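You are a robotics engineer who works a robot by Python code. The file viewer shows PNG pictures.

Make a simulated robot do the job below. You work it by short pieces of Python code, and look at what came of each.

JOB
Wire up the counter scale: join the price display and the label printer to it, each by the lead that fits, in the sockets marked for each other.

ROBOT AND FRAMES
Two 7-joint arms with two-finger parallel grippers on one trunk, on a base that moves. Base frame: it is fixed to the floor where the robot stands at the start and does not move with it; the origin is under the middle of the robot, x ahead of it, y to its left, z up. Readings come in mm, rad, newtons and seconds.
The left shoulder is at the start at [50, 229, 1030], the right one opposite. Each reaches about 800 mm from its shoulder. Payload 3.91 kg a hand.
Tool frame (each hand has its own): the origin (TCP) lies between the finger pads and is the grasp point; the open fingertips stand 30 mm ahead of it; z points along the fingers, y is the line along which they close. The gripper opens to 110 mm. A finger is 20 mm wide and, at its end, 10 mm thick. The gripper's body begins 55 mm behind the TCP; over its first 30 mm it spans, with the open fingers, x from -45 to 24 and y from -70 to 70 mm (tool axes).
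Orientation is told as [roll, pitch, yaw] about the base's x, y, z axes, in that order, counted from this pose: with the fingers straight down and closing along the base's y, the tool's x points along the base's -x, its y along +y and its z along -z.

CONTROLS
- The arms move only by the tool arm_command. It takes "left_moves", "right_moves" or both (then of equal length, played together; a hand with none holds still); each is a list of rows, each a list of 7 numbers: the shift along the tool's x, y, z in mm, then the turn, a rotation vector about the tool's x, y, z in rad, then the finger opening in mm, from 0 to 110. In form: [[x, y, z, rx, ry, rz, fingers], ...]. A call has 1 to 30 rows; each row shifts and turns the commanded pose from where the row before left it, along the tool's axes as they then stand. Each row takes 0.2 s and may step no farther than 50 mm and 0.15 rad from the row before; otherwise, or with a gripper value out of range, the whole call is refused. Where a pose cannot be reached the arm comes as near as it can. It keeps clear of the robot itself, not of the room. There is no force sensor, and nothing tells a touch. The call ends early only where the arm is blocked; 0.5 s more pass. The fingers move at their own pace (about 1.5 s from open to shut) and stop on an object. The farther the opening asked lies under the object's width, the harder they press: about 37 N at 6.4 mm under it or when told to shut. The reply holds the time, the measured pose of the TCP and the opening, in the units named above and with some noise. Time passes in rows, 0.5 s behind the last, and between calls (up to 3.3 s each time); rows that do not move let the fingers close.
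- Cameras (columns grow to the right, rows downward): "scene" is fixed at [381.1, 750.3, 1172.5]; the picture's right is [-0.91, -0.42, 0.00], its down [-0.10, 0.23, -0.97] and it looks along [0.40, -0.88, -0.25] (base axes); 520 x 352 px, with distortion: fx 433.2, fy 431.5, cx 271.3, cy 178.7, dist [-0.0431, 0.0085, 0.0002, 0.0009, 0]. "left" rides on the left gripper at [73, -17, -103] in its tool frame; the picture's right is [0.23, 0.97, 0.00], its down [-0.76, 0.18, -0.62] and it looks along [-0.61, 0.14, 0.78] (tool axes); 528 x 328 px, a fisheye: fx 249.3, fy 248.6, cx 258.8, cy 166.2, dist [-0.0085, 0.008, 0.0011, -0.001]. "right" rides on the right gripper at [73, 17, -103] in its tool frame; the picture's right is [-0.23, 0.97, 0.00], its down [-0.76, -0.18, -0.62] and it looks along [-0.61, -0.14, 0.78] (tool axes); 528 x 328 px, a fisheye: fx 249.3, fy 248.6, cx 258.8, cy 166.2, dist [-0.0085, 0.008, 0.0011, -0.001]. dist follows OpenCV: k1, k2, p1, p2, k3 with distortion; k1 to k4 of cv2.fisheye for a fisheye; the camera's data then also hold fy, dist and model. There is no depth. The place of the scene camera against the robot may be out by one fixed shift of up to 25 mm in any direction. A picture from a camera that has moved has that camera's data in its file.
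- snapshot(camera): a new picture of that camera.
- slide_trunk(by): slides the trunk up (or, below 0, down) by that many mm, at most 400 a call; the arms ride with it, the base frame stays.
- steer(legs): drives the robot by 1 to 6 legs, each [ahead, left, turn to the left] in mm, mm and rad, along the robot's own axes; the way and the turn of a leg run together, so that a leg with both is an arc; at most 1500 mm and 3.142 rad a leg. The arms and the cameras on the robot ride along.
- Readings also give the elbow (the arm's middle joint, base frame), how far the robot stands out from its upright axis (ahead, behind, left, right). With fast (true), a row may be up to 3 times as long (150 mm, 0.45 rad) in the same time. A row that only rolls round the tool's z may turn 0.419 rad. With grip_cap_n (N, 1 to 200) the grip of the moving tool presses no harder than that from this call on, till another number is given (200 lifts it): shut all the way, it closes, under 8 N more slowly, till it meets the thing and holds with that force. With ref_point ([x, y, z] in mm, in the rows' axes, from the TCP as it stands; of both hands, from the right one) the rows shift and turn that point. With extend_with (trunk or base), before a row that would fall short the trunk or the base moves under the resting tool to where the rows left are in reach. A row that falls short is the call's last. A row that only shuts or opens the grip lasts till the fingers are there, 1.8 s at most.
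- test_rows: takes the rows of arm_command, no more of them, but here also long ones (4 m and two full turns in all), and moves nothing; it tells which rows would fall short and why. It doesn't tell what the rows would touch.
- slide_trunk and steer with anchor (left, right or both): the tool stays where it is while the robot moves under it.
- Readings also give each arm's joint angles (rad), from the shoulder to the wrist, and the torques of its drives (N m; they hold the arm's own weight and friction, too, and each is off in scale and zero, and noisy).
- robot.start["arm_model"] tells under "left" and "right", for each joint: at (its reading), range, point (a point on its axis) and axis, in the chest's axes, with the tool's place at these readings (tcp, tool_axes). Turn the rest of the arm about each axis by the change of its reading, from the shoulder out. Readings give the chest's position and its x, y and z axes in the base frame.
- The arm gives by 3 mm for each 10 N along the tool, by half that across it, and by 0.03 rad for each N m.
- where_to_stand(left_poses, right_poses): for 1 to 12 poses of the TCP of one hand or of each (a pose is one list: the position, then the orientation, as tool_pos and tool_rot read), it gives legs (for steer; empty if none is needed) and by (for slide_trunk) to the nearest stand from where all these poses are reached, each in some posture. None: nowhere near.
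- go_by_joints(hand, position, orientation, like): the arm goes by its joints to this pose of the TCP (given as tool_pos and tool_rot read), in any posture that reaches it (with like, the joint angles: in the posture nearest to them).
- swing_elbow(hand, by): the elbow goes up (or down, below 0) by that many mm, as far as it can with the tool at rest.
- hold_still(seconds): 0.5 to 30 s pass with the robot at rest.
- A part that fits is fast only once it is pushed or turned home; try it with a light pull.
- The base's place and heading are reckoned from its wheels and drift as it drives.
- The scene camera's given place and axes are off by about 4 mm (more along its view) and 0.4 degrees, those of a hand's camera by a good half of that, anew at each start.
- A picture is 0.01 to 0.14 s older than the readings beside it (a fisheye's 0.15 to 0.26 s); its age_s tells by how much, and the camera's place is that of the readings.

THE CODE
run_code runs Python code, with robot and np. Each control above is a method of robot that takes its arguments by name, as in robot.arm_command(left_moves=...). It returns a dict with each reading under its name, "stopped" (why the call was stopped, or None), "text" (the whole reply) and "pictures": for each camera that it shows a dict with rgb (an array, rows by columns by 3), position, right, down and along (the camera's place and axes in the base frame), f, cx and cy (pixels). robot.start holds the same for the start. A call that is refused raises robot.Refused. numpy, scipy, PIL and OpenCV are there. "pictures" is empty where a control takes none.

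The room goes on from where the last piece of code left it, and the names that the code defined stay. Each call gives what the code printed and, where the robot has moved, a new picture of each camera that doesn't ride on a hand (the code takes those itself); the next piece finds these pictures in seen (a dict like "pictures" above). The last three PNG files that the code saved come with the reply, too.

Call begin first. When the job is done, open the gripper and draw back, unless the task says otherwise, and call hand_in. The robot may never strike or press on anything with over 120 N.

Request:
begin()

```text
The code runs in /workdir/runs/start0.
t: 0.0
left_tool_pos: [351.5, 19.4, 1206.4]
left_tool_rot: [0.0, 0.0, 0.002]
left_grip_width: 110.0
left_joint angles: [2.393, 0.19, -1.475, 1.241, -0.824, 2.011, -1.874]
left_joint torques: [10.2, 1.99, 3.82, -3.04, -0.06, -0.04, -0.04]
left_elbow: [257.8, 264.9, 1257.7]
right_tool_pos: [313.9, -274.5, 1126.0]
right_tool_rot: [0.003, 0.001, -0.001]
right_grip_width: 109.9
right_joint angles: [-0.103, 2.281, 0.728, 1.881, -0.702, 1.778, -2.423]
right_joint torques: [5.74, 5.42, 3.81, -4.15, -0.14, 0.07, 0.01]
right_elbow: [86.1, -456.4, 1241.2]
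trunk travel left (down, up): [-250.0, 253.0]
robot x, y, heading: [0.7, 0.1, -0.001]
stands out: [397.0, 295.0, 332.0, 530.0]
chest position: [0.5, 0.0, 1030.1]
chest axes: [[1.0, 0.0, 0.0], [0.0, 1.0, 0.0], [0.0, 0.0, 1.0]]
at 0 s; pictures: scene
```

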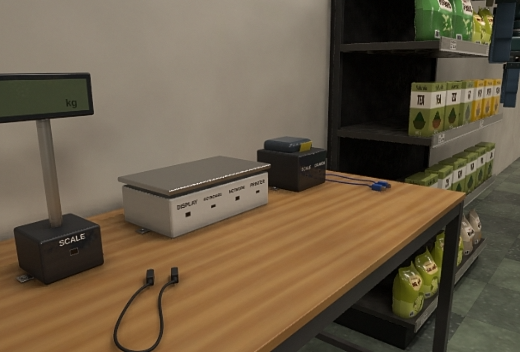

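```python
from PIL import Image
import cv2, json
print(robot.start.keys())
print(json.dumps(robot.start['arm_model'])[:3000] if isinstance(robot.start['arm_model'],dict) else robot.start['arm_model'])
def save(p,name,s=2):
    im=Image.fromarray(p['rgb']); im=im.resize((im.width*s,im.height*s),Image.LANCZOS); im.save(name)
for c in ['scene','left','right']:
    r=robot.snapshot(camera=c)
    p=r['pictures'][c]
    print({k:v for k,v in p.items() if k!='rgb'})
    save(p,c+'.png',3 if c=='scene' else 2)
print(r['text'])
```

```text
dict_keys(['stopped', 'text', 't', 'left_tool_pos', 'left_tool_rot', 'left_grip_width', 'left_joint angles', 'left_joint torques', 'left_elbow', 'right_tool_pos', 'right_tool_rot', 'right_grip_width', 'right_joint angles', 'right_joint torques', 'right_elbow', 'trunk travel left (down, up)', 'robot x, y, heading', 'stands out', 'chest position', 'chest axes', 'pictures', 'arm_model'])
{"left": {"at": [2.39302, 0.19076, -1.47445, 1.2411, -0.82397, 2.00992, -1.87501], "range": [[-1.15192, 2.96706], [-0.40143, 2.56563], [-2.56563, 2.56563], [0.03491, 2.51327], [-2.86234, 2.86234], [-2.00713, 2.00713], [-3.00197, 3.00197]], "point": [[50.0, 164.6, 0.0], [50.0, 229.0, 0.0], [112.1, 246.6, 66.9], [258.3, 268.2, 227.1], [296.6, 195.2, 280.2], [351.9, 19.1, 367.1], [351.9, 19.1, 312.1]], "axis": [[0.0, -1.0, 0.0], [-0.7327, 0.0, 0.6806], [-0.6682, -0.1895, -0.7194], [0.7417, -0.0944, -0.6641], [-0.2712, 0.8633, -0.4256], [0.954, 0.2997, 0.0], [-0.0001, 0.0005, 1.0]], "slides": [false, false, false, false, false, false, false], "tcp": [352.0, 19.0, 177.1], "tool_axes": [[-1.0, -0.0002, -0.0001], [-0.0002, 1.0, -0.0005], [0.0001, -0.0005, -1.0]]}, "right": {"at": [-0.10245, 2.28045, 0.72745, 1.88181, -0.70127, 1.77797, -2.42182], "range": [[-1.15192, 2.96706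], [-0.40143, 2.56563], [-2.56563, 2.56563], [0.03491, 2.51327], [-2.86234, 2.86234], [-2.00713, 2.00713], [-3.00197, 3.00197]], "point": [[50.0, -164.6, 0.0], [50.0, -229.0, 0.0], [56.2, -299.5, 60.3], [86.5, -455.5, 209.4], [163.3, -405.4, 244.2], [313.5, -273.9, 286.4], [313.5, -273.8, 231.4]], "axis": [[0.0, -1.0, 0.0], [-0.9948, 0.0, 0.1022], [0.0666, -0.7586, 0.6482], [-0.6036, 0.4866, 0.6316], [0.736, 0.6446, 0.2067], [-0.6589, 0.7522, 0.0004], [0.0005, 0.001, -1.0]], "slides": [false, false, false, false, false, false, false], "tcp": [313.6, -273.7, 96.4], "tool_axes": [[-1.0, 0.0004, -0.0005], [0.0004, 1.0, 0.001], [0.0005, 0.001, -1.0]]}}
{'position': array([ 381.1,  750.3, 1172.5]), 'right': array([-0.9098, -0.4151,  0.    ]), 'down': array([-0.1032,  0.2262, -0.9686]), 'along': array([ 0.4021, -0.8812, -0.2486]), 'f': 433.2, 'cx': 271.3, 'cy': 178.7, 'fy': 431.5, 'dist': array([-0.0431,  0.0085,  0.0002,  0.0009,  0.    ]), 'model': 'radial', 'age_s': 0.034}
{'position': array([2.7830e+02, 1.3000e+00, 1.3103e+03]), 'right': array([-0.2275,  0.9738, -0.    ]), 'down': array([0.7622, 0.178 , 0.6224]), 'along': array([ 0.6061,  0.1415, -0.7827]), 'f': 249.3, 'cx': 258.8, 'cy': 166.2, 'fy': 248.6, 'dist': array([-0.0085,  0.008 ,  0.0011, -0.001 ]), 'model': 'fisheye', 'age_s': 0.209}
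{'position': array([ 239.5, -255.6, 1228.2]), 'right': array([2.272e-01, 9.738e-01, 1.000e-04]), 'down': array([ 0.7614, -0.1778,  0.6235]), 'along': array([ 0.6072, -0.1415, -0.7819]), 'f': 249.3, 'cx': 258.8, 'cy': 166.2, 'fy': 248.6, 'dist': array([-0.0085,  0.008 ,  0.0011, -0.001 ]), 'model': 'fisheye', 'age_s': 0.228}
taken
at 0 s; pictures: scene.png, left.png, right.png
```

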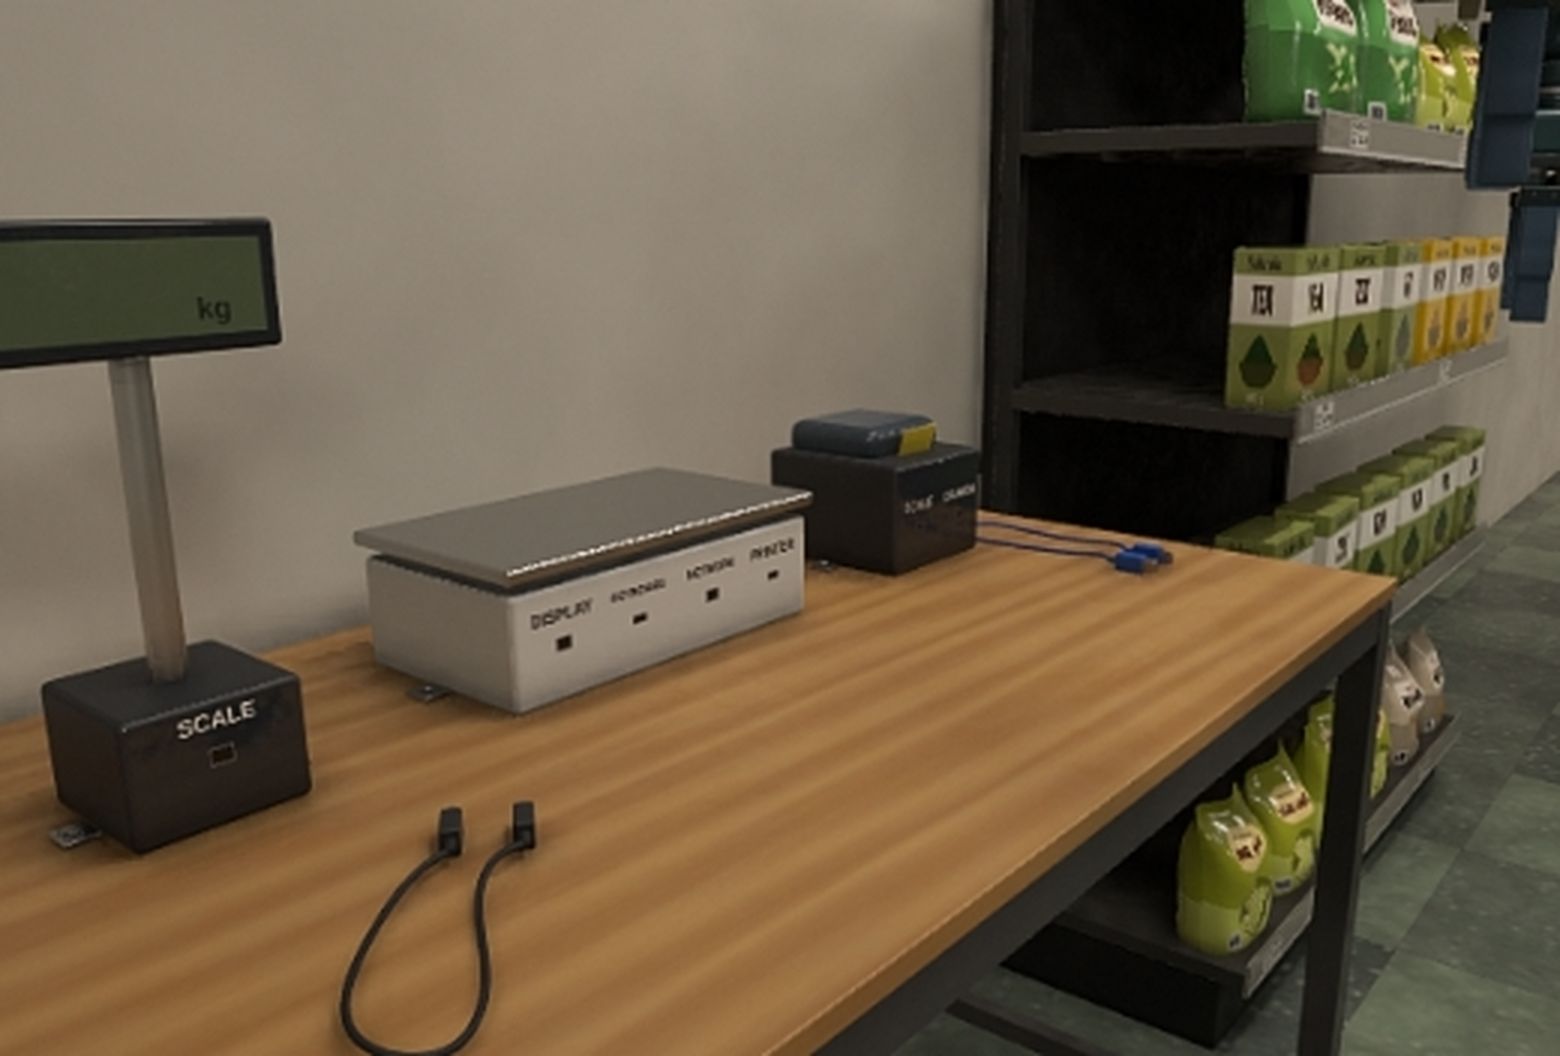

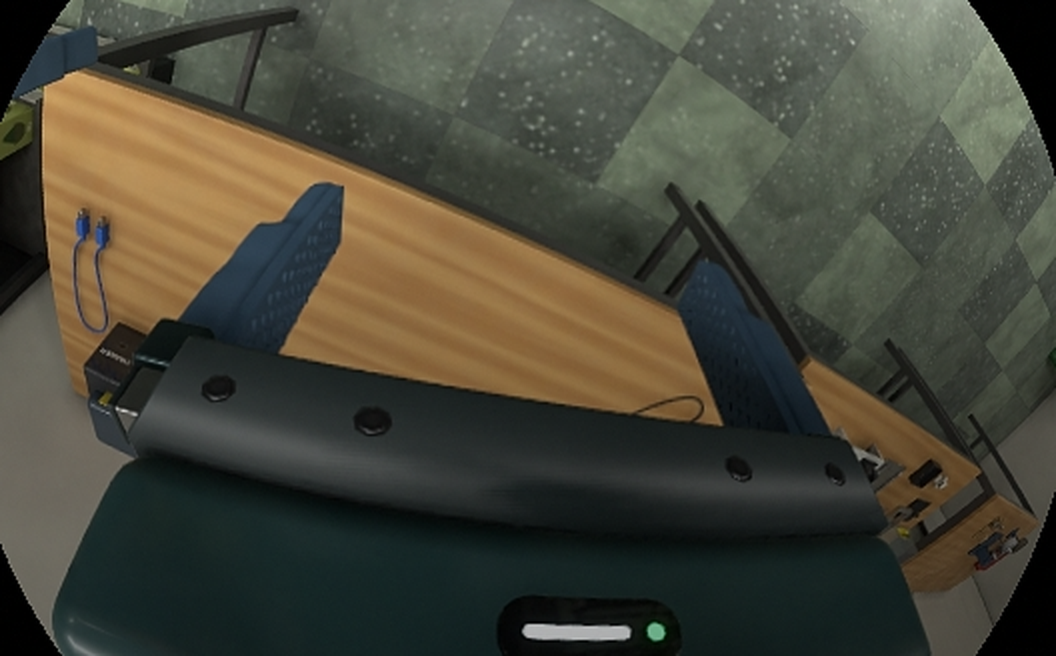

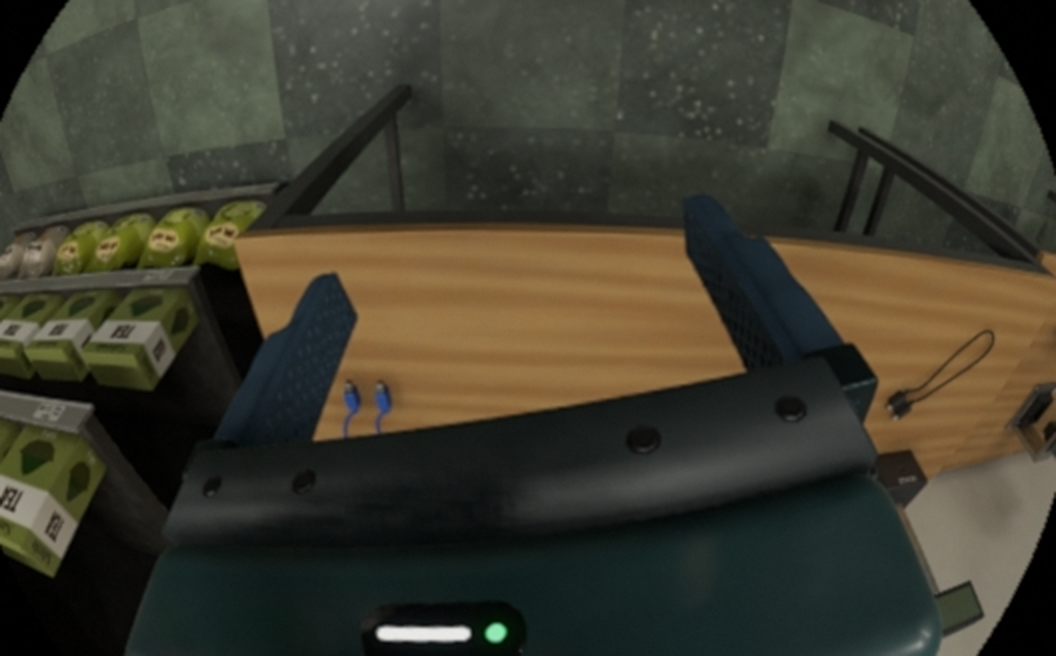

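```python
from scipy.spatial.transform import Rotation as Rot
np.set_printoptions(precision=3,suppress=True,linewidth=160)
R0=np.diag([-1.,1,-1])
def rpy2R(rpy): return Rot.from_euler('xyz',rpy).as_matrix()@R0
def R2rpy(R): return Rot.from_matrix(R@R0).as_euler('xyz')
def Kof(p): return np.array([[p['f'],0,p['cx']],[0,p['fy'],p['cy']],[0,0,1.]])
def Rc(p):
    M=np.array([p['right'],p['down'],p['along']]).T
    u,s,vt=np.linalg.svd(M); return u@vt
def ray(p,uv):
    uv=np.array(uv,float).reshape(-1,1,2)
    if p['model']=='fisheye':
        x=(uv[:,0,0]-p['cx'])/p['f']; y=(uv[:,0,1]-p['cy'])/p['fy']
        td=np.hypot(x,y); t=td.copy(); k=p['dist']
        for _ in range(20):
            t=td/(1+k[0]*t**2+k[1]*t**4+k[2]*t**6+k[3]*t**8)
        d=np.c_[np.sin(t)*x/np.maximum(td,1e-9),np.sin(t)*y/np.maximum(td,1e-9),np.cos(t)]
    else:
        n=cv2.undistortPoints(uv,Kof(p),np.array(p['dist'])).reshape(-1,2)
        d=np.c_[n,np.ones(len(n))]; d/=np.linalg.norm(d,axis=1)[:,None]
    d=d@Rc(p).T
    return d[0] if len(d)==1 else d
def proj(p,X):
    X=np.array(X,float).reshape(-1,3)
    c=(X-p['position'])@Rc(p)
    if p['model']=='fisheye':
        r=np.hypot(c[:,0],c[:,1]); t=np.arctan2(r,c[:,2]); k=p['dist']
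        td=t*(1+k[0]*t**2+k[1]*t**4+k[2]*t**6+k[3]*t**8)
        uv=np.c_[p['f']*td*c[:,0]/np.maximum(r,1e-9)+p['cx'],p['fy']*td*c[:,1]/np.maximum(r,1e-9)+p['cy']]
    else:
        uv=cv2.projectPoints(c,np.zeros(3),np.zeros(3),Kof(p),np.array(p['dist']))[0].reshape(-1,2)
    return uv[0] if len(uv)==1 else uv
def onz(p,uv,z):
    d=ray(p,uv); return p['position']+d*(z-p['position'][2])/d[2]
def onplane(p,uv,P,n):
    d=ray(p,uv); return p['position']+d*np.dot(np.array(P)-p['position'],n)/np.dot(d,n)
def tri(obs):
    A=np.zeros((3,3));b=np.zeros(3)
    for p,uv in obs:
        d=ray(p,uv);M=np.eye(3)-np.outer(d,d);A+=M;b+=M@p['position']
    X=np.linalg.solve(A,b)
    return X,[np.round(proj(p,X)-uv,1) for p,uv in obs]
def snap(c): return robot.snapshot(camera=c)['pictures'][c]
S0,L0,Rr0=snap('scene'),snap('left'),snap('right')
def sc(uv,s): return (np.array(uv,float)+0.5)/s-0.5
print('table corner',tri([(S0,sc([1395,578],3)),(L0,sc([46,80],2)),(Rr0,sc([236,238],2))]))
print('blue plug a',tri([(S0,sc([1130,562],3)),(L0,sc([102,238],2)),(Rr0,sc([383,402],2))]))
print('blue plug b',tri([(S0,sc([1150,552],3)),(L0,sc([82,228],2)),(Rr0,sc([351,402],2))]))
print('black',tri([(S0,sc([451,830],3)),(Rr0,sc([894,408],2))]))
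```

```text
table corner (array([ 376.371, -578.785,  824.401]), [array([-2.9, -1. ]), array([ 0.6, -5.9]), array([1.1, 3.1])])
blue plug a (array([ 614.056, -507.576,  830.301]), [array([-0.8, -0.6]), array([ 0., -1.]), array([ 0.1, -0.2])])
blue plug b (array([ 601.729, -544.845,  833.206]), [array([-0.9, -0.7]), array([-0.2, -0.6]), array([ 0.2, -0.8])])
black (array([852.617, 217.067, 816.32 ]), [array([1.8, 3.1]), array([0.4, 1.9])])
at 0 s; pictures: none, as the robot has not moved
```

```python
for n,uv in dict(corner=[1395,578],edge=[775,1050],disp_fl=[138,853],disp_fr=[311,793],disp_bl=[60,802],scale_fl=[519,713],scale_fr=[803,612],scale_bl=[376,665],pr_fl=[895,575],pr_fr=[976,548],blk1=[451,850],blk1t=[451,815],blk2=[523,845],blk2t=[523,810],loop=[410,1054],blue1=[1130,570],blue2=[1150,560],back=[0,725],back2=[370,628]).items():
    print(n,onz(S0,sc(uv,3),824))
print(onz(Rr0,sc([990,332],2),826), onz(Rr0,sc([600,230],2),824),onz(Rr0,sc([1040,272],2),824))
```

```text
corner [ 368.339 -572.586  824.   ]
edge [594.719 323.188 824.   ]
disp_fl [993.087 318.124 824.   ]
disp_fr [962.951 218.78  824.   ]
disp_bl [1092.147  294.383  824.   ]
scale_fl [926.664  58.619 824.   ]
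scale_fr [ 843.731 -238.37   824.   ]
scale_bl [1089.499   25.034  824.   ]
pr_fl [ 812.654 -382.325  824.   ]
pr_fr [ 772.521 -512.981  824.   ]
blk1 [837.032 239.845 824.   ]
blk1t [865.424 205.588 824.   ]
blk2 [804.179 217.926 824.   ]
blk2t [830.889 182.148 824.   ]
loop [733.732 391.276 824.   ]
blue1 [ 608.68  -494.733  824.   ]
blue2 [ 597.666 -540.567  824.   ]
back [1242.456  232.005  824.   ]
back2 [1159.625  -43.726  824.   ]
[712.499 367.44  826.   ] [ 453.523 -229.049  824.   ] [616.727 453.493 824.   ]
at 0 s; pictures: none, as the robot has not moved
```

```python
TH=-0.253
def Rz(a): return Rot.from_euler('z',a).as_matrix()
def Ry(a): return Rot.from_euler('y',a).as_matrix()
def Rx(a): return Rot.from_euler('x',a).as_matrix()
def T2B(X): return np.array(X,float)@Rz(TH).T
def B2T(X): return np.array(X,float)@Rz(TH)
ST={}
def upd(r):
    for k,v in r.items():
        if k not in('pictures','text','arm_model'): ST[k]=v
    if r.get('stopped'): print('STOPPED',r['stopped'])
    return r
def pose(h): return np.array(ST[h+'_tool_pos'],float),rpy2R(ST[h+'_tool_rot'])
def show():
    for h in('left','right'):
        P,R=pose(h); print(h,'T',B2T(P).round(1),'rpyT',R2rpy(Rz(-TH)@R).round(3),'g',ST[h+'_grip_width'],'q',ST[h+'_joint angles'],'elb',B2T(ST[h+'_elbow']).round(0))
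    b=ST['robot x, y, heading']; print('base',B2T([b[0],b[1],0]).round(1),b[2],'chest z',ST['chest position'][2],'out',ST['stands out'])
r=upd(robot.steer(legs=[[0,0,TH],[100,150,0]]))
print(r['text']); show()
for c in('left','right'): save(snap(c),c+'.png')
```

```text
t: 3.0
left_tool_pos: [482.5, 47.9, 1207.5]
left_tool_rot: [0.0, -0.001, -0.263]
left_grip_width: 110.0
left_joint angles: [2.393, 0.19, -1.475, 1.241, -0.824, 2.009, -1.874]
left_joint torques: [10.56, 1.6, 3.76, -3.06, -0.08, 0.03, -0.04]
left_elbow: [455.6, 315.2, 1258.5]
right_tool_pos: [368.5, -225.5, 1127.0]
right_tool_rot: [0.002, 0.0, -0.264]
right_grip_width: 109.9
right_joint angles: [-0.103, 2.281, 0.728, 1.881, -0.702, 1.778, -2.423]
right_joint torques: [6.39, 5.16, 4.04, -4.05, -0.08, 0.02, 0.02]
right_elbow: [102.0, -341.5, 1237.8]
trunk travel left (down, up): [-250.0, 253.0]
robot x, y, heading: [135.9, 121.8, -0.26]
stands out: [397.0, 295.0, 332.0, 531.0]
chest position: [137.7, 120.7, 1029.5]
chest axes: [[0.9658, -0.2594, 0.0002], [0.2594, 0.9658, 0.0006], [-0.0003, -0.0006, 1.0]]
left T [ 455.2  167.1 1207.5] rpyT [-0.    -0.001 -0.01 ] g 110.0 q [2.393, 0.19, -1.475, 1.241, -0.824, 2.009, -1.874] elb [ 362.  419. 1258.]
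right T [ 413.2 -126.1 1127. ] rpyT [ 0.002  0.    -0.011] g 109.9 q [-0.103, 2.281, 0.728, 1.881, -0.702, 1.778, -2.423] elb [ 184. -305. 1238.]
base [101.1 151.9   0. ] -0.26 chest z 1029.5 out [397.0, 295.0, 332.0, 531.0]
at 3 s; pictures: scene, left.png, right.png
```

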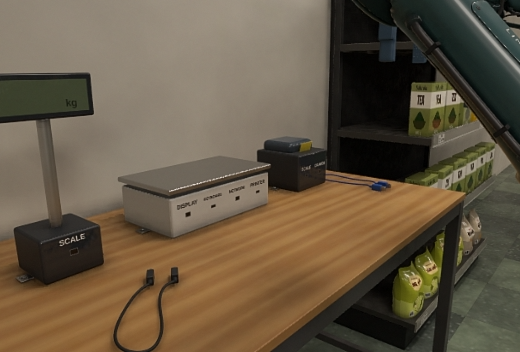

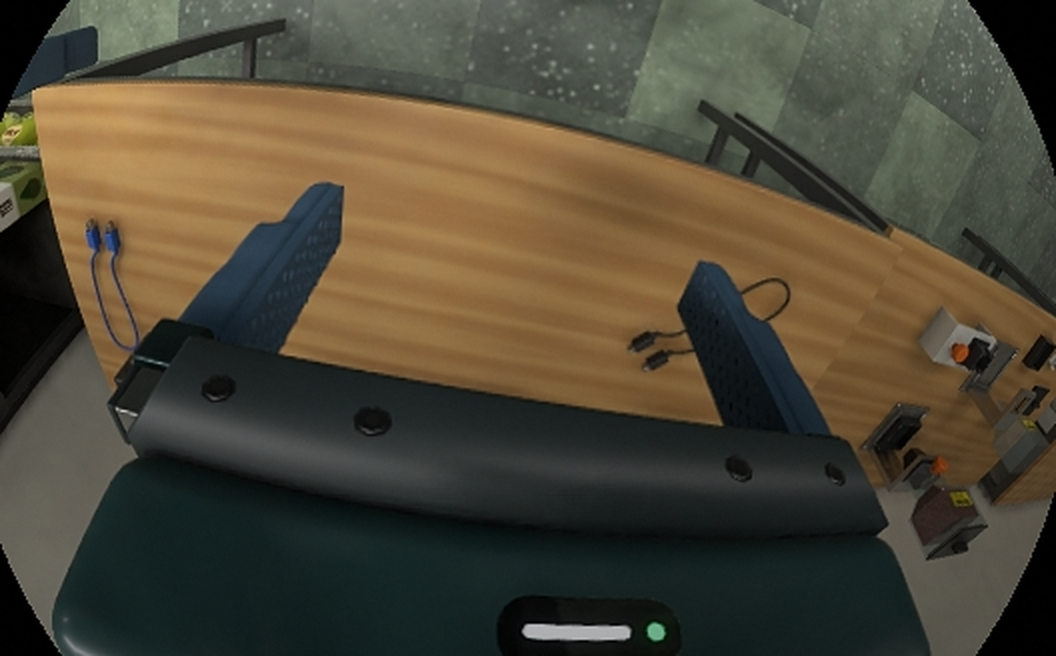

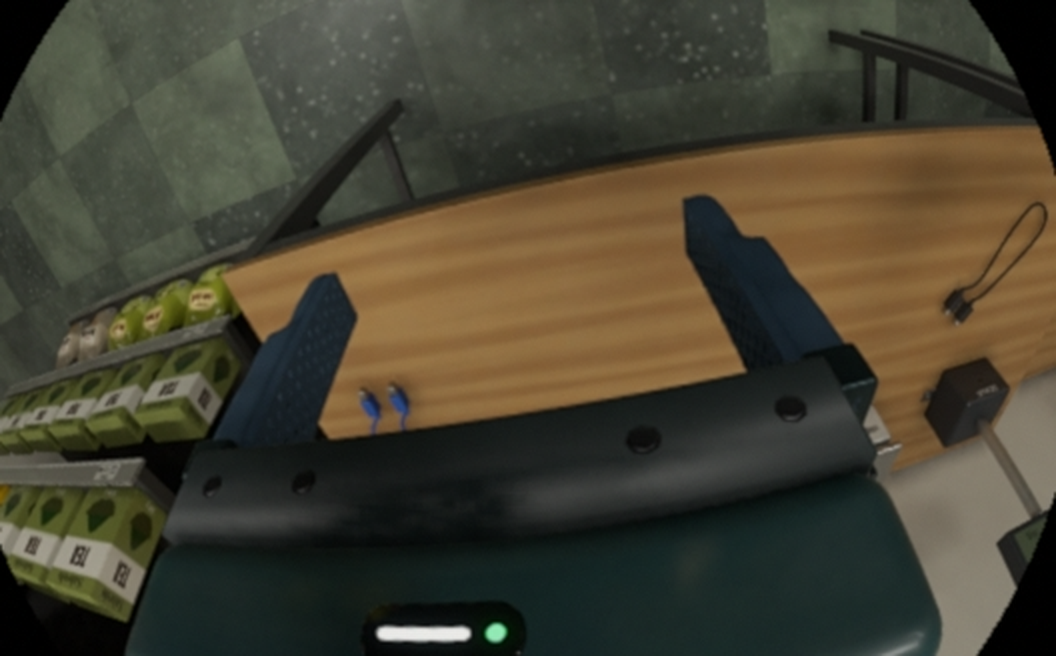

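```python
def RT(roll=0,pitch=0,yaw=0): return Rz(TH)@rpy2R([roll,pitch,yaw])
def mkrows(P0,Ra,P1,Rb,g,step=30,astep=0.12,n=None):
    rv=Rot.from_matrix(Ra.T@Rb).as_rotvec()
    if n is None: n=int(max(1,np.ceil(np.linalg.norm(P1-P0)/step),np.ceil(np.linalg.norm(rv)/astep)))
    rows=[];R=Ra.copy();dR=Rot.from_rotvec(rv/n).as_matrix()
    for i in range(n):
        d=R.T@((P1-P0)/n); rows.append([float(x) for x in(*d,*(rv/n),g)]); R=R@dR
    return rows
G={'left':110,'right':110}
def send(h,rows,**kw):
    for i in range(0,len(rows),30):
        r=upd(robot.arm_command(**{h+'_moves':rows[i:i+30]},**kw))
        if r.get('stopped'): print(r['text']); break
    return r
def plan(h,way,g=None,step=30,astep=0.12):
    P,R=pose(h); rows=[]
    for (PT,Rb) in way:
        P1=T2B(PT); Rb=R if Rb is None else Rb
        rows+=mkrows(P,R,P1,Rb,G[h] if g is None else g,step,astep); P,R=P1,Rb
    return rows
def test(h,way):
    rows=plan(h,way,step=2000,astep=1.5)
    r=robot.test_rows(**{h+'_moves':rows}); print(r['text']); return r
def go(h,PT,R=None,g=None,step=30,astep=0.12,**kw):
    if g is not None: G[h]=g
    r=send(h,plan(h,[(PT,R)],step=step,astep=astep),**kw)
    P,Rm=pose(h); print(h,'at',B2T(P).round(1),R2rpy(Rz(-TH)@Rm).round(3),'g',ST[h+'_grip_width'])
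    return r
def view(p,XT,fov=40,size=(900,700),up=(0,0,1)):
    X=T2B(XT); a=X-p['position']; a/=np.linalg.norm(a); upb=T2B(up)
    rt=np.cross(a,upb); rt/=np.linalg.norm(rt); dn=np.cross(a,rt)
    f=size[0]/2/np.tan(np.radians(fov/2))
    xs,ys=np.meshgrid(np.arange(size[0])-size[0]/2,np.arange(size[1])-size[1]/2)
    D=a+xs.reshape(-1,1)/f*rt+ys.reshape(-1,1)/f*dn
    uv=proj(p,p['position']+D*100).reshape(size[1],size[0],2).astype(np.float32)
    im=cv2.remap(p['rgb'],uv[...,0],uv[...,1],cv2.INTER_CUBIC)
    return dict(rgb=im,position=p['position'],right=rt,down=dn,along=a,f=f,fy=f,cx=size[0]/2,cy=size[1]/2,dist=np.zeros(5),model='radial')
def gam(im,g=0.6): return (255*(im/255.)**g).astype(np.uint8)
def sv(im,name): Image.fromarray(im).save(name)
test('left',[([640,400,1000],RT(0,-0.3,0))])
test('right',[([600,-200,1000],RT(0,-0.3,0))])
```

```text
every row is in reach
every row is in reach
at 3 s; pictures: scene
```

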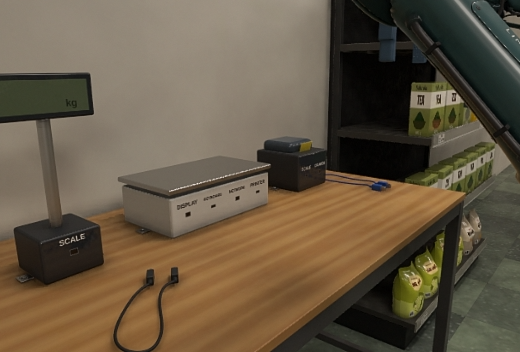

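```python
go('left',[640,400,1000],RT(0,-0.3,0))
go('right',[600,-200,1000],RT(0,-0.3,0))
show()
L1,R1=snap('left'),snap('right')
save(L1,'left.png');save(R1,'right.png')
```

```text
left at [638.2 398.5 999.3] [ 0.001 -0.295 -0.002] g 110.0
right at [ 600.9 -196.9  998.1] [-0.002 -0.303  0.001] g 109.9
left T [638.2 398.6 999.1] rpyT [ 0.001 -0.295 -0.002] g 110.0 q [2.117, 0.81, -1.862, 1.595, -1.401, 1.463, -2.384] elb [ 353.  590. 1143.]
right T [ 600.9 -196.9  998.1] rpyT [-0.002 -0.303  0.001] g 109.9 q [-0.538, 2.255, 0.611, 1.676, -1.143, 1.208, -2.658] elb [ 266. -314. 1198.]
base [101.4 152.3   0. ] -0.26 chest z 1030.1 out [559.0, 295.0, 510.0, 535.0]
at 9 s; pictures: scene, left.png, right.png
```

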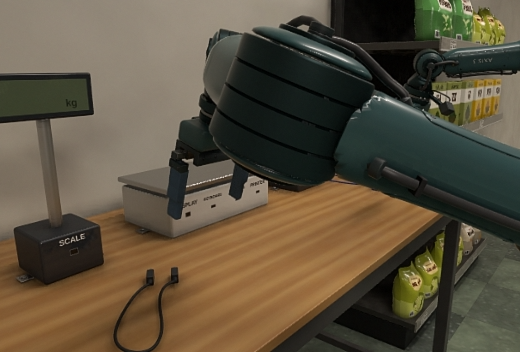

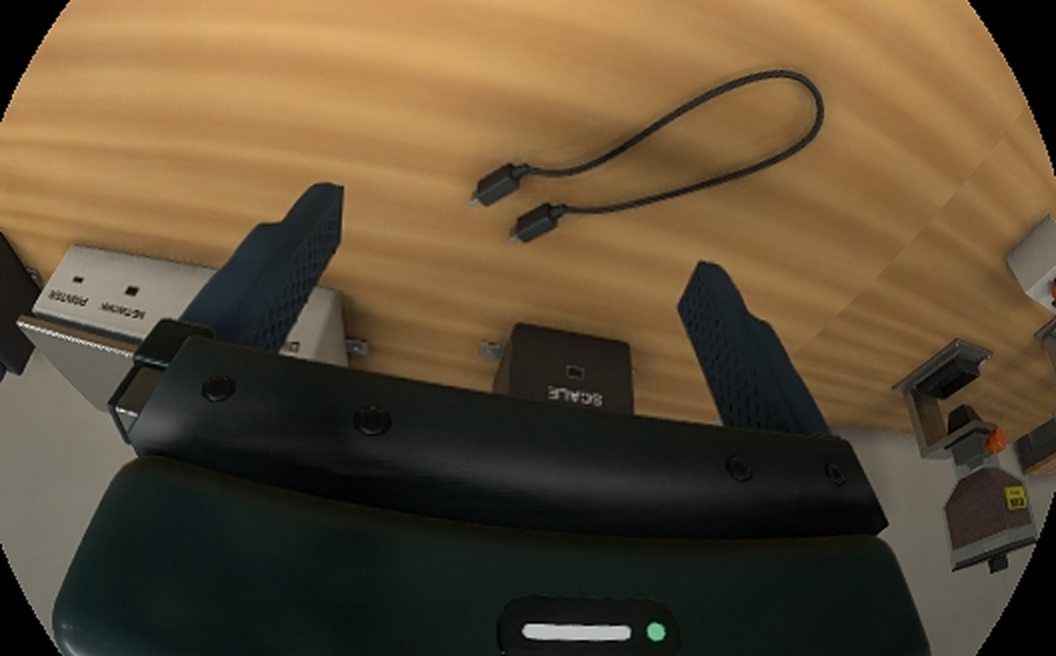

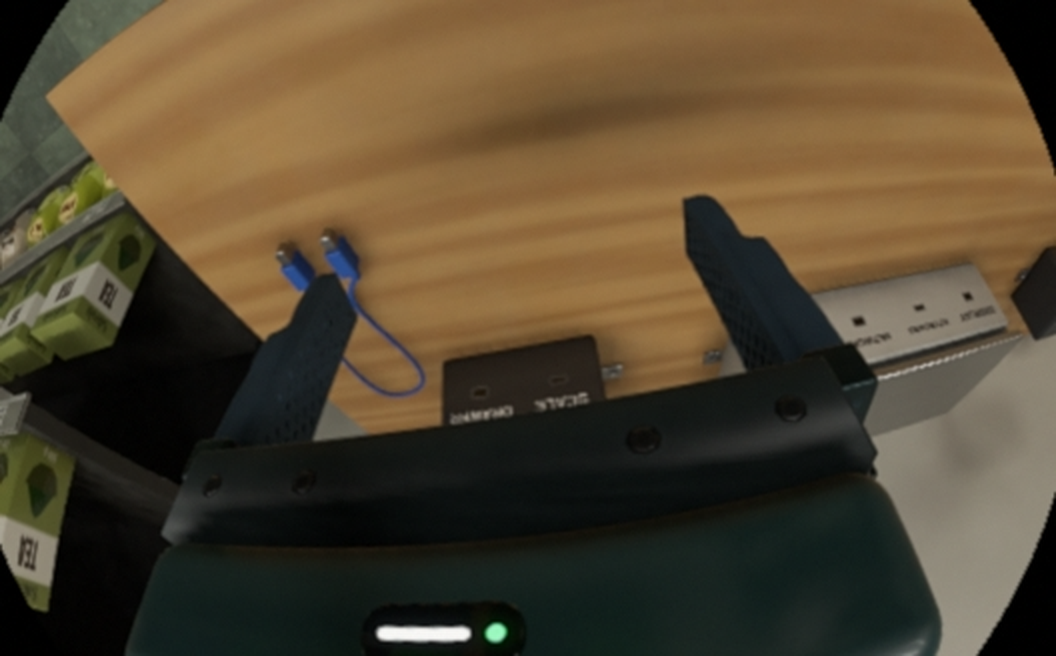

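```python
def ortho(p,c,z,half=60,s=6,grid=10):
    # picture up = +u, picture left = +v
    n=int(2*half*s)
    xs,ys=np.meshgrid(np.arange(n),np.arange(n))
    U=c[0]+half-ys/s; V=c[1]+half-xs/s
    X=T2B(np.c_[U.ravel(),V.ravel(),np.full(n*n,z)])
    uv=proj(p,X).reshape(n,n,2).astype(np.float32)
    im=gam(cv2.remap(p['rgb'],uv[...,0],uv[...,1],cv2.INTER_CUBIC),0.7).copy()
    if grid:
        for u in np.arange(np.ceil((c[0]-half)/grid)*grid,c[0]+half,grid):
            y=int((c[0]+half-u)*s); cv2.line(im,(0,y),(8,y),(255,255,255),1); cv2.putText(im,'%d'%u,(10,y+4),0,0.4,(255,255,255),1)
            for v in np.arange(np.ceil((c[1]-half)/grid)*grid,c[1]+half,grid):
                cv2.circle(im,(int((c[1]+half-v)*s),y),1,(0,255,255),-1)
        for v in np.arange(np.ceil((c[1]-half)/grid)*grid,c[1]+half,grid):
            x=int((c[1]+half-v)*s); cv2.line(im,(x,0),(x,8),(255,255,255),1); cv2.putText(im,'%d'%v,(x-12,20),0,0.4,(255,255,255),1)
    return im
def face(p,c,u,half=(40,30),s=10,grid=10,g=0.6):
    # plane u=const seen from the robot: left=+v, up=+z ; c=(v,z)
    w,h=int(2*half[0]*s),int(2*half[1]*s)
    xs,ys=np.meshgrid(np.arange(w),np.arange(h))
    V=c[0]+half[0]-xs/s; Z=c[1]+half[1]-ys/s
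    X=T2B(np.c_[np.full(w*h,u),V.ravel(),Z.ravel()])
    uv=proj(p,X).reshape(h,w,2).astype(np.float32)
    im=gam(cv2.remap(p['rgb'],uv[...,0],uv[...,1],cv2.INTER_CUBIC),g).copy()
    if grid:
        for z in np.arange(np.ceil((c[1]-half[1])/grid)*grid,c[1]+half[1],grid):
            y=int((c[1]+half[1]-z)*s); cv2.line(im,(0,y),(8,y),(255,255,0),1); cv2.putText(im,'%d'%z,(10,y+4),0,0.4,(255,255,0),1)
        for v in np.arange(np.ceil((c[0]-half[0])/grid)*grid,c[0]+half[0],grid):
            x=int((c[0]+half[0]-v)*s); cv2.line(im,(x,0),(x,8),(255,255,0),1); cv2.putText(im,'%d'%v,(x-12,20),0,0.4,(255,255,0),1)
    return im
sv(np.hstack([ortho(L1,(730,430),832),ortho(S0,(730,430),832)]),'a.png')
sv(np.hstack([ortho(R1,(715,-350),832),ortho(L1,(715,-350),832)]),'b.png')
```

```text
at 9 s; pictures: a.png, b.png
```

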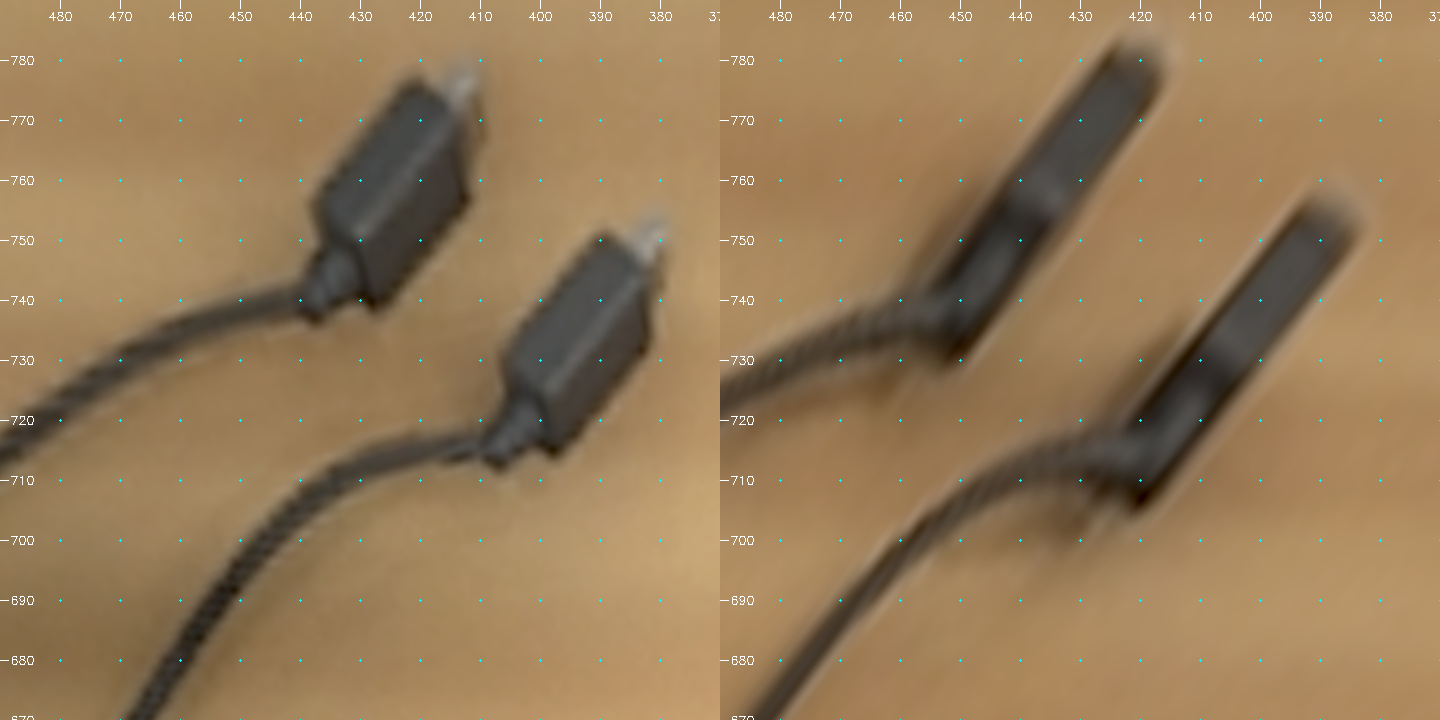

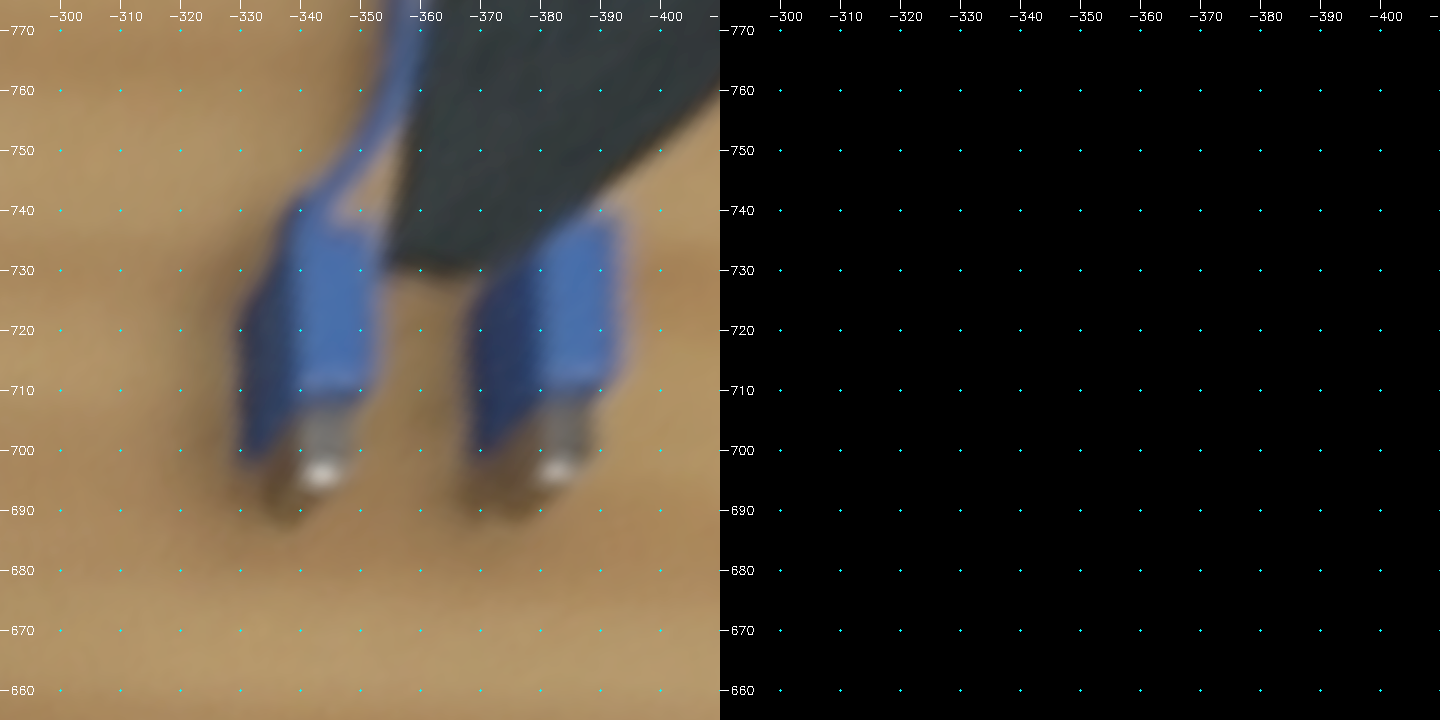

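```python
CAM={'left':np.array([73,-17,-103.]),'right':np.array([73,17,-103.])}
def camgo(h,CT,R,dry=False,**kw):
    PT=np.array(CT,float)-B2T(R@CAM[h]); print('tcp',PT.round(0),'tips z',[(PT+B2T(R@[0,s*60,30]))[2].round(0) for s in(-1,1)])
    if dry: return test(h,[(PT,R)])
    return go(h,PT,R,**kw)
camgo('left',[660,380,930],RT(0,-0.7,0),dry=True)
camgo('left',[660,380,930],RT(0,-0.7,0))
show()
L2=snap('left'); save(L2,'left.png')
sv(gam(view(L2,[745,410,830],fov=45)['rgb']),'a.png')
```

```text
tcp [782. 397. 898.] tips z [np.float64(875.0), np.float64(875.0)]
every row is in reach
tcp [782. 397. 898.] tips z [np.float64(875.0), np.float64(875.0)]
left at [782.9 397.2 898.6] [ 0.002 -0.701 -0.   ] g 110.0
left T [782.9 397.2 898.6] rpyT [ 0.002 -0.701 -0.   ] g 110.0 q [1.803, 0.661, -1.909, 1.319, -1.843, 0.895, -2.314] elb [ 406.  553. 1082.]
right T [ 600.7 -197.   998.1] rpyT [-0.002 -0.303  0.001] g 109.9 q [-0.538, 2.253, 0.611, 1.676, -1.143, 1.208, -2.658] elb [ 267. -311. 1195.]
base [101.4 152.3   0. ] -0.26 chest z 1030.1 out [706.0, 295.0, 475.0, 535.0]
at 11 s; pictures: scene, left.png, a.png
```

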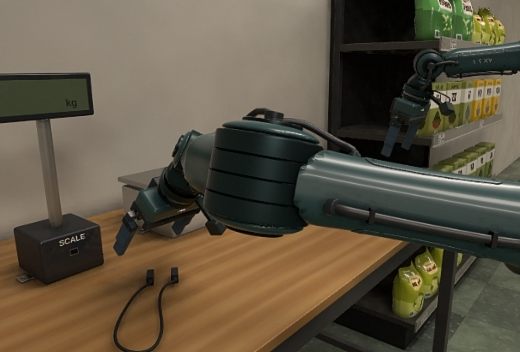

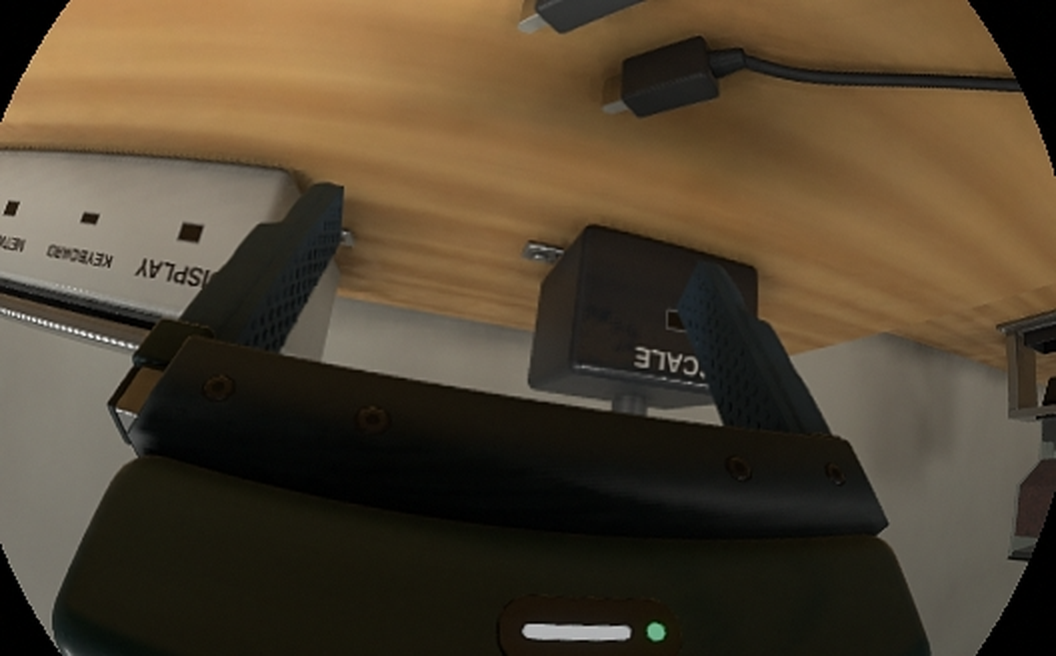

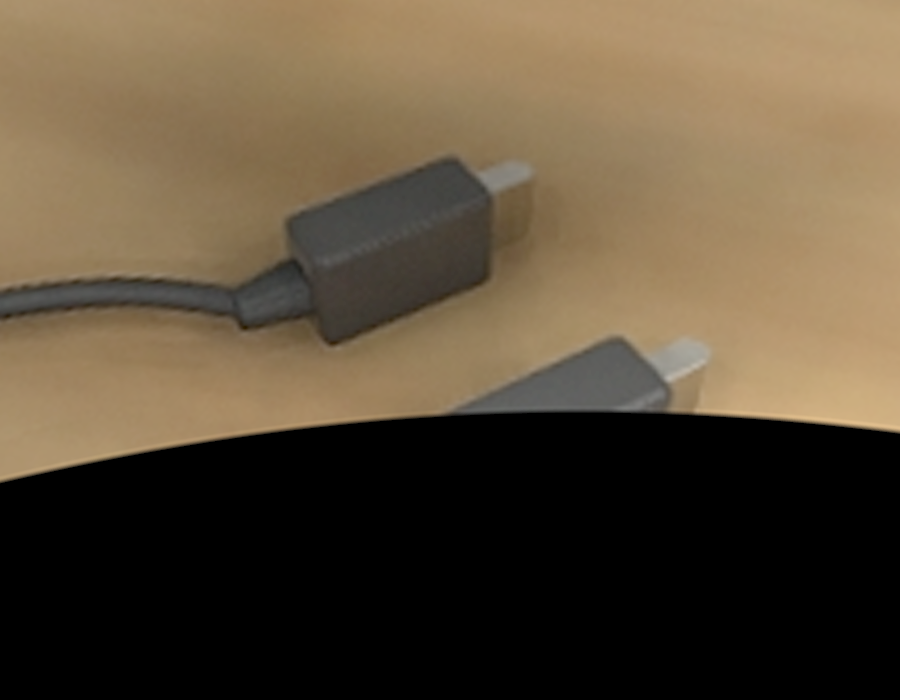

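```python
def triT(obs):
    X,e=tri(obs); return B2T(X).round(1),e
print('disp sock',triT([(S0,sc([222,754],3)),(L1,sc([575,373],2)),(L2,sc([678,321],2))]))
print('DISPLAY',triT([(S0,sc([564,643],3)),(R1,sc([967,297],2)),(L2,sc([190,232],2))]))
print('NETW',triT([(S0,sc([712,595],3)),(R1,sc([858,321],2)),(L2,sc([11,208],2)),(L1,sc([131,291],2))]))
print('PRINTER',triT([(S0,sc([773,575],3)),(L1,sc([78,279],2))]))
print('disp corner',triT([(S0,sc([311,793],3)),(L1,sc([516,323],2)),(L2,sc([590,225],2))]))
print('scale corner',triT([(S0,sc([519,713],3)),(R1,sc([972,264],2)),(L2,sc([288,168],2))]))
print(B2T(onplane(R1,sc([559,380],2),T2B([882,0,0]),T2B([1,0,0]))),B2T(onplane(R1,sc([479,392],2),T2B([882,0,0]),T2B([1,0,0]))))
go('left',[770,440,920],RT(0,-0.6,0))
L3=snap('left'); save(L3,'left.png')
sv(np.vstack([face(L3,(503,870),882,half=(60,30)),face(L2,(235,870),882,half=(60,30))]),'a.png')
```

```text
disp sock (array([894.4, 495.9, 858.5]), [array([0.5, 0.7]), array([0.3, 0.9]), array([-0.4, -0.2])])
DISPLAY (array([889.5, 236.7, 861.1]), [array([ 0.9, -0.1]), array([-0.2, -0.4]), array([1.6, 1.4])])
NETW (array([887.5,  79.1, 861.8]), [array([ 1.4, -0.3]), array([-0.3, -0.2]), array([0.1, 0.8]), array([1.6, 0.3])])
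PRINTER (array([899.2,  -9.9, 855.5]), [array([1. , 0.2]), array([0.8, 1. ])])
disp corner (array([897.8, 441.6, 813.6]), [array([0.3, 0. ]), array([0.6, 0.6]), array([-0.7, -0.8])])
scale corner (array([892.2, 279.7, 818.3]), [array([0.6, 0.1]), array([-0.3, -0.7]), array([0.8, 2.5])])
[ 882.    -214.771  866.316] [ 882.    -287.378  865.157]
left at [770.2 439.  920.5] [-0.004 -0.603 -0.003] g 110.0
at 11 s; pictures: scene, left.png, a.png
```

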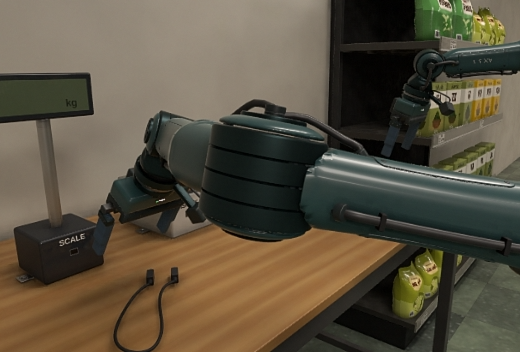

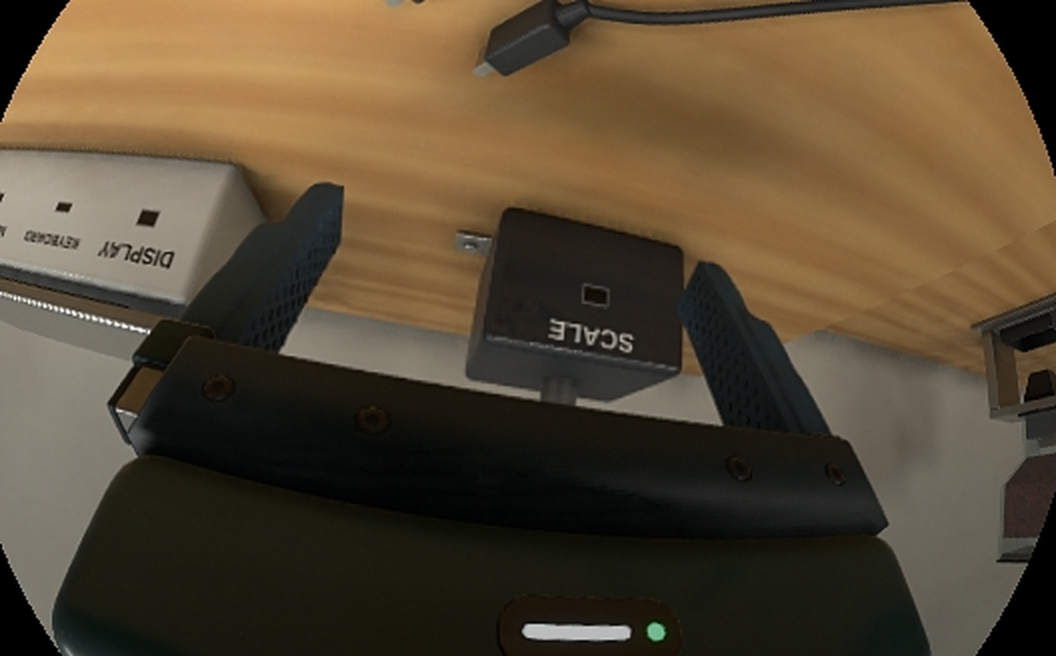

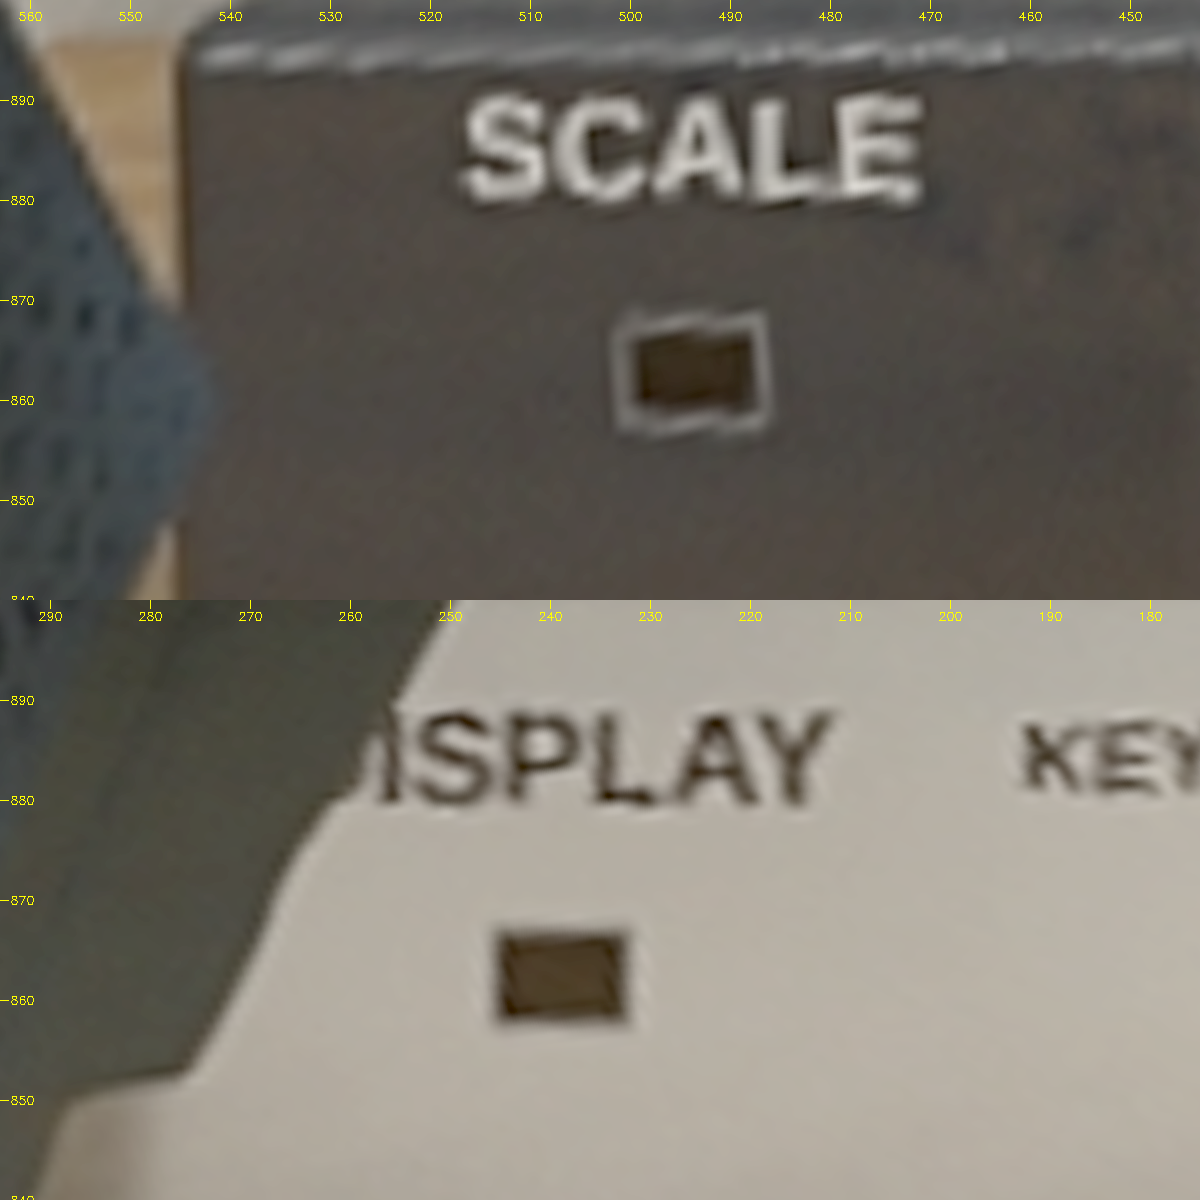

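```python
ps=[robot.snapshot(camera='left') for i in range(6)]
print(ps[0].keys())
for r in ps: p=r['pictures']['left']; print(p['position'],p['along'],p['right'],p['rgb'].mean())
print(np.std(ps[0]['pictures']['left']['rgb'].astype(float)-ps[1]['pictures']['left']['rgb']))
test('right',[([700,-300,910],RT(0,-0.4,-0.3))])
go('right',[700,-300,910],RT(0,-0.4,-0.3))
R2=snap('right'); save(R2,'right.png')
sv(gam(view(R2,[710,-355,825],fov=45)['rgb']),'a.png')
show()
```

```text
dict_keys(['stopped', 'text', 'taken', 'pictures'])
[737.2 246.6 963.9] [ 0.948 -0.105 -0.3  ] [ 0.068  0.989 -0.132] 71.93420100394185
[737.2 246.6 963.9] [ 0.948 -0.105 -0.3  ] [ 0.068  0.989 -0.132] 64.46450595898004
[737.2 246.6 963.9] [ 0.948 -0.105 -0.3  ] [ 0.068  0.989 -0.132] 64.92131297733432
[737.2 246.6 963.9] [ 0.948 -0.105 -0.3  ] [ 0.068  0.989 -0.132] 69.5485899390244
[737.2 246.6 963.9] [ 0.948 -0.105 -0.3  ] [ 0.068  0.989 -0.132] 64.33959834626755
[737.2 246.6 963.9] [ 0.948 -0.105 -0.3  ] [ 0.068  0.989 -0.132] 67.94029856491747
4.768061988670873
every row is in reach
right at [ 700.1 -303.7  910.1] [ 0.001 -0.392 -0.305] g 109.9
left T [770.2 438.8 920.3] rpyT [-0.002 -0.603 -0.001] g 110.0 q [1.841, 0.735, -1.874, 1.281, -1.681, 1.002, -2.519] elb [ 392.  569. 1088.]
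right T [ 700.1 -303.7  910.1] rpyT [ 0.001 -0.392 -0.305] g 109.9 q [-0.923, 2.34, 0.579, 1.213, -1.155, 0.955, -2.662] elb [ 337. -297. 1149.]
base [101.4 152.3   0. ] -0.26 chest z 1030.1 out [690.0, 295.0, 491.0, 519.0]
at 13 s; pictures: scene, right.png, a.png
```

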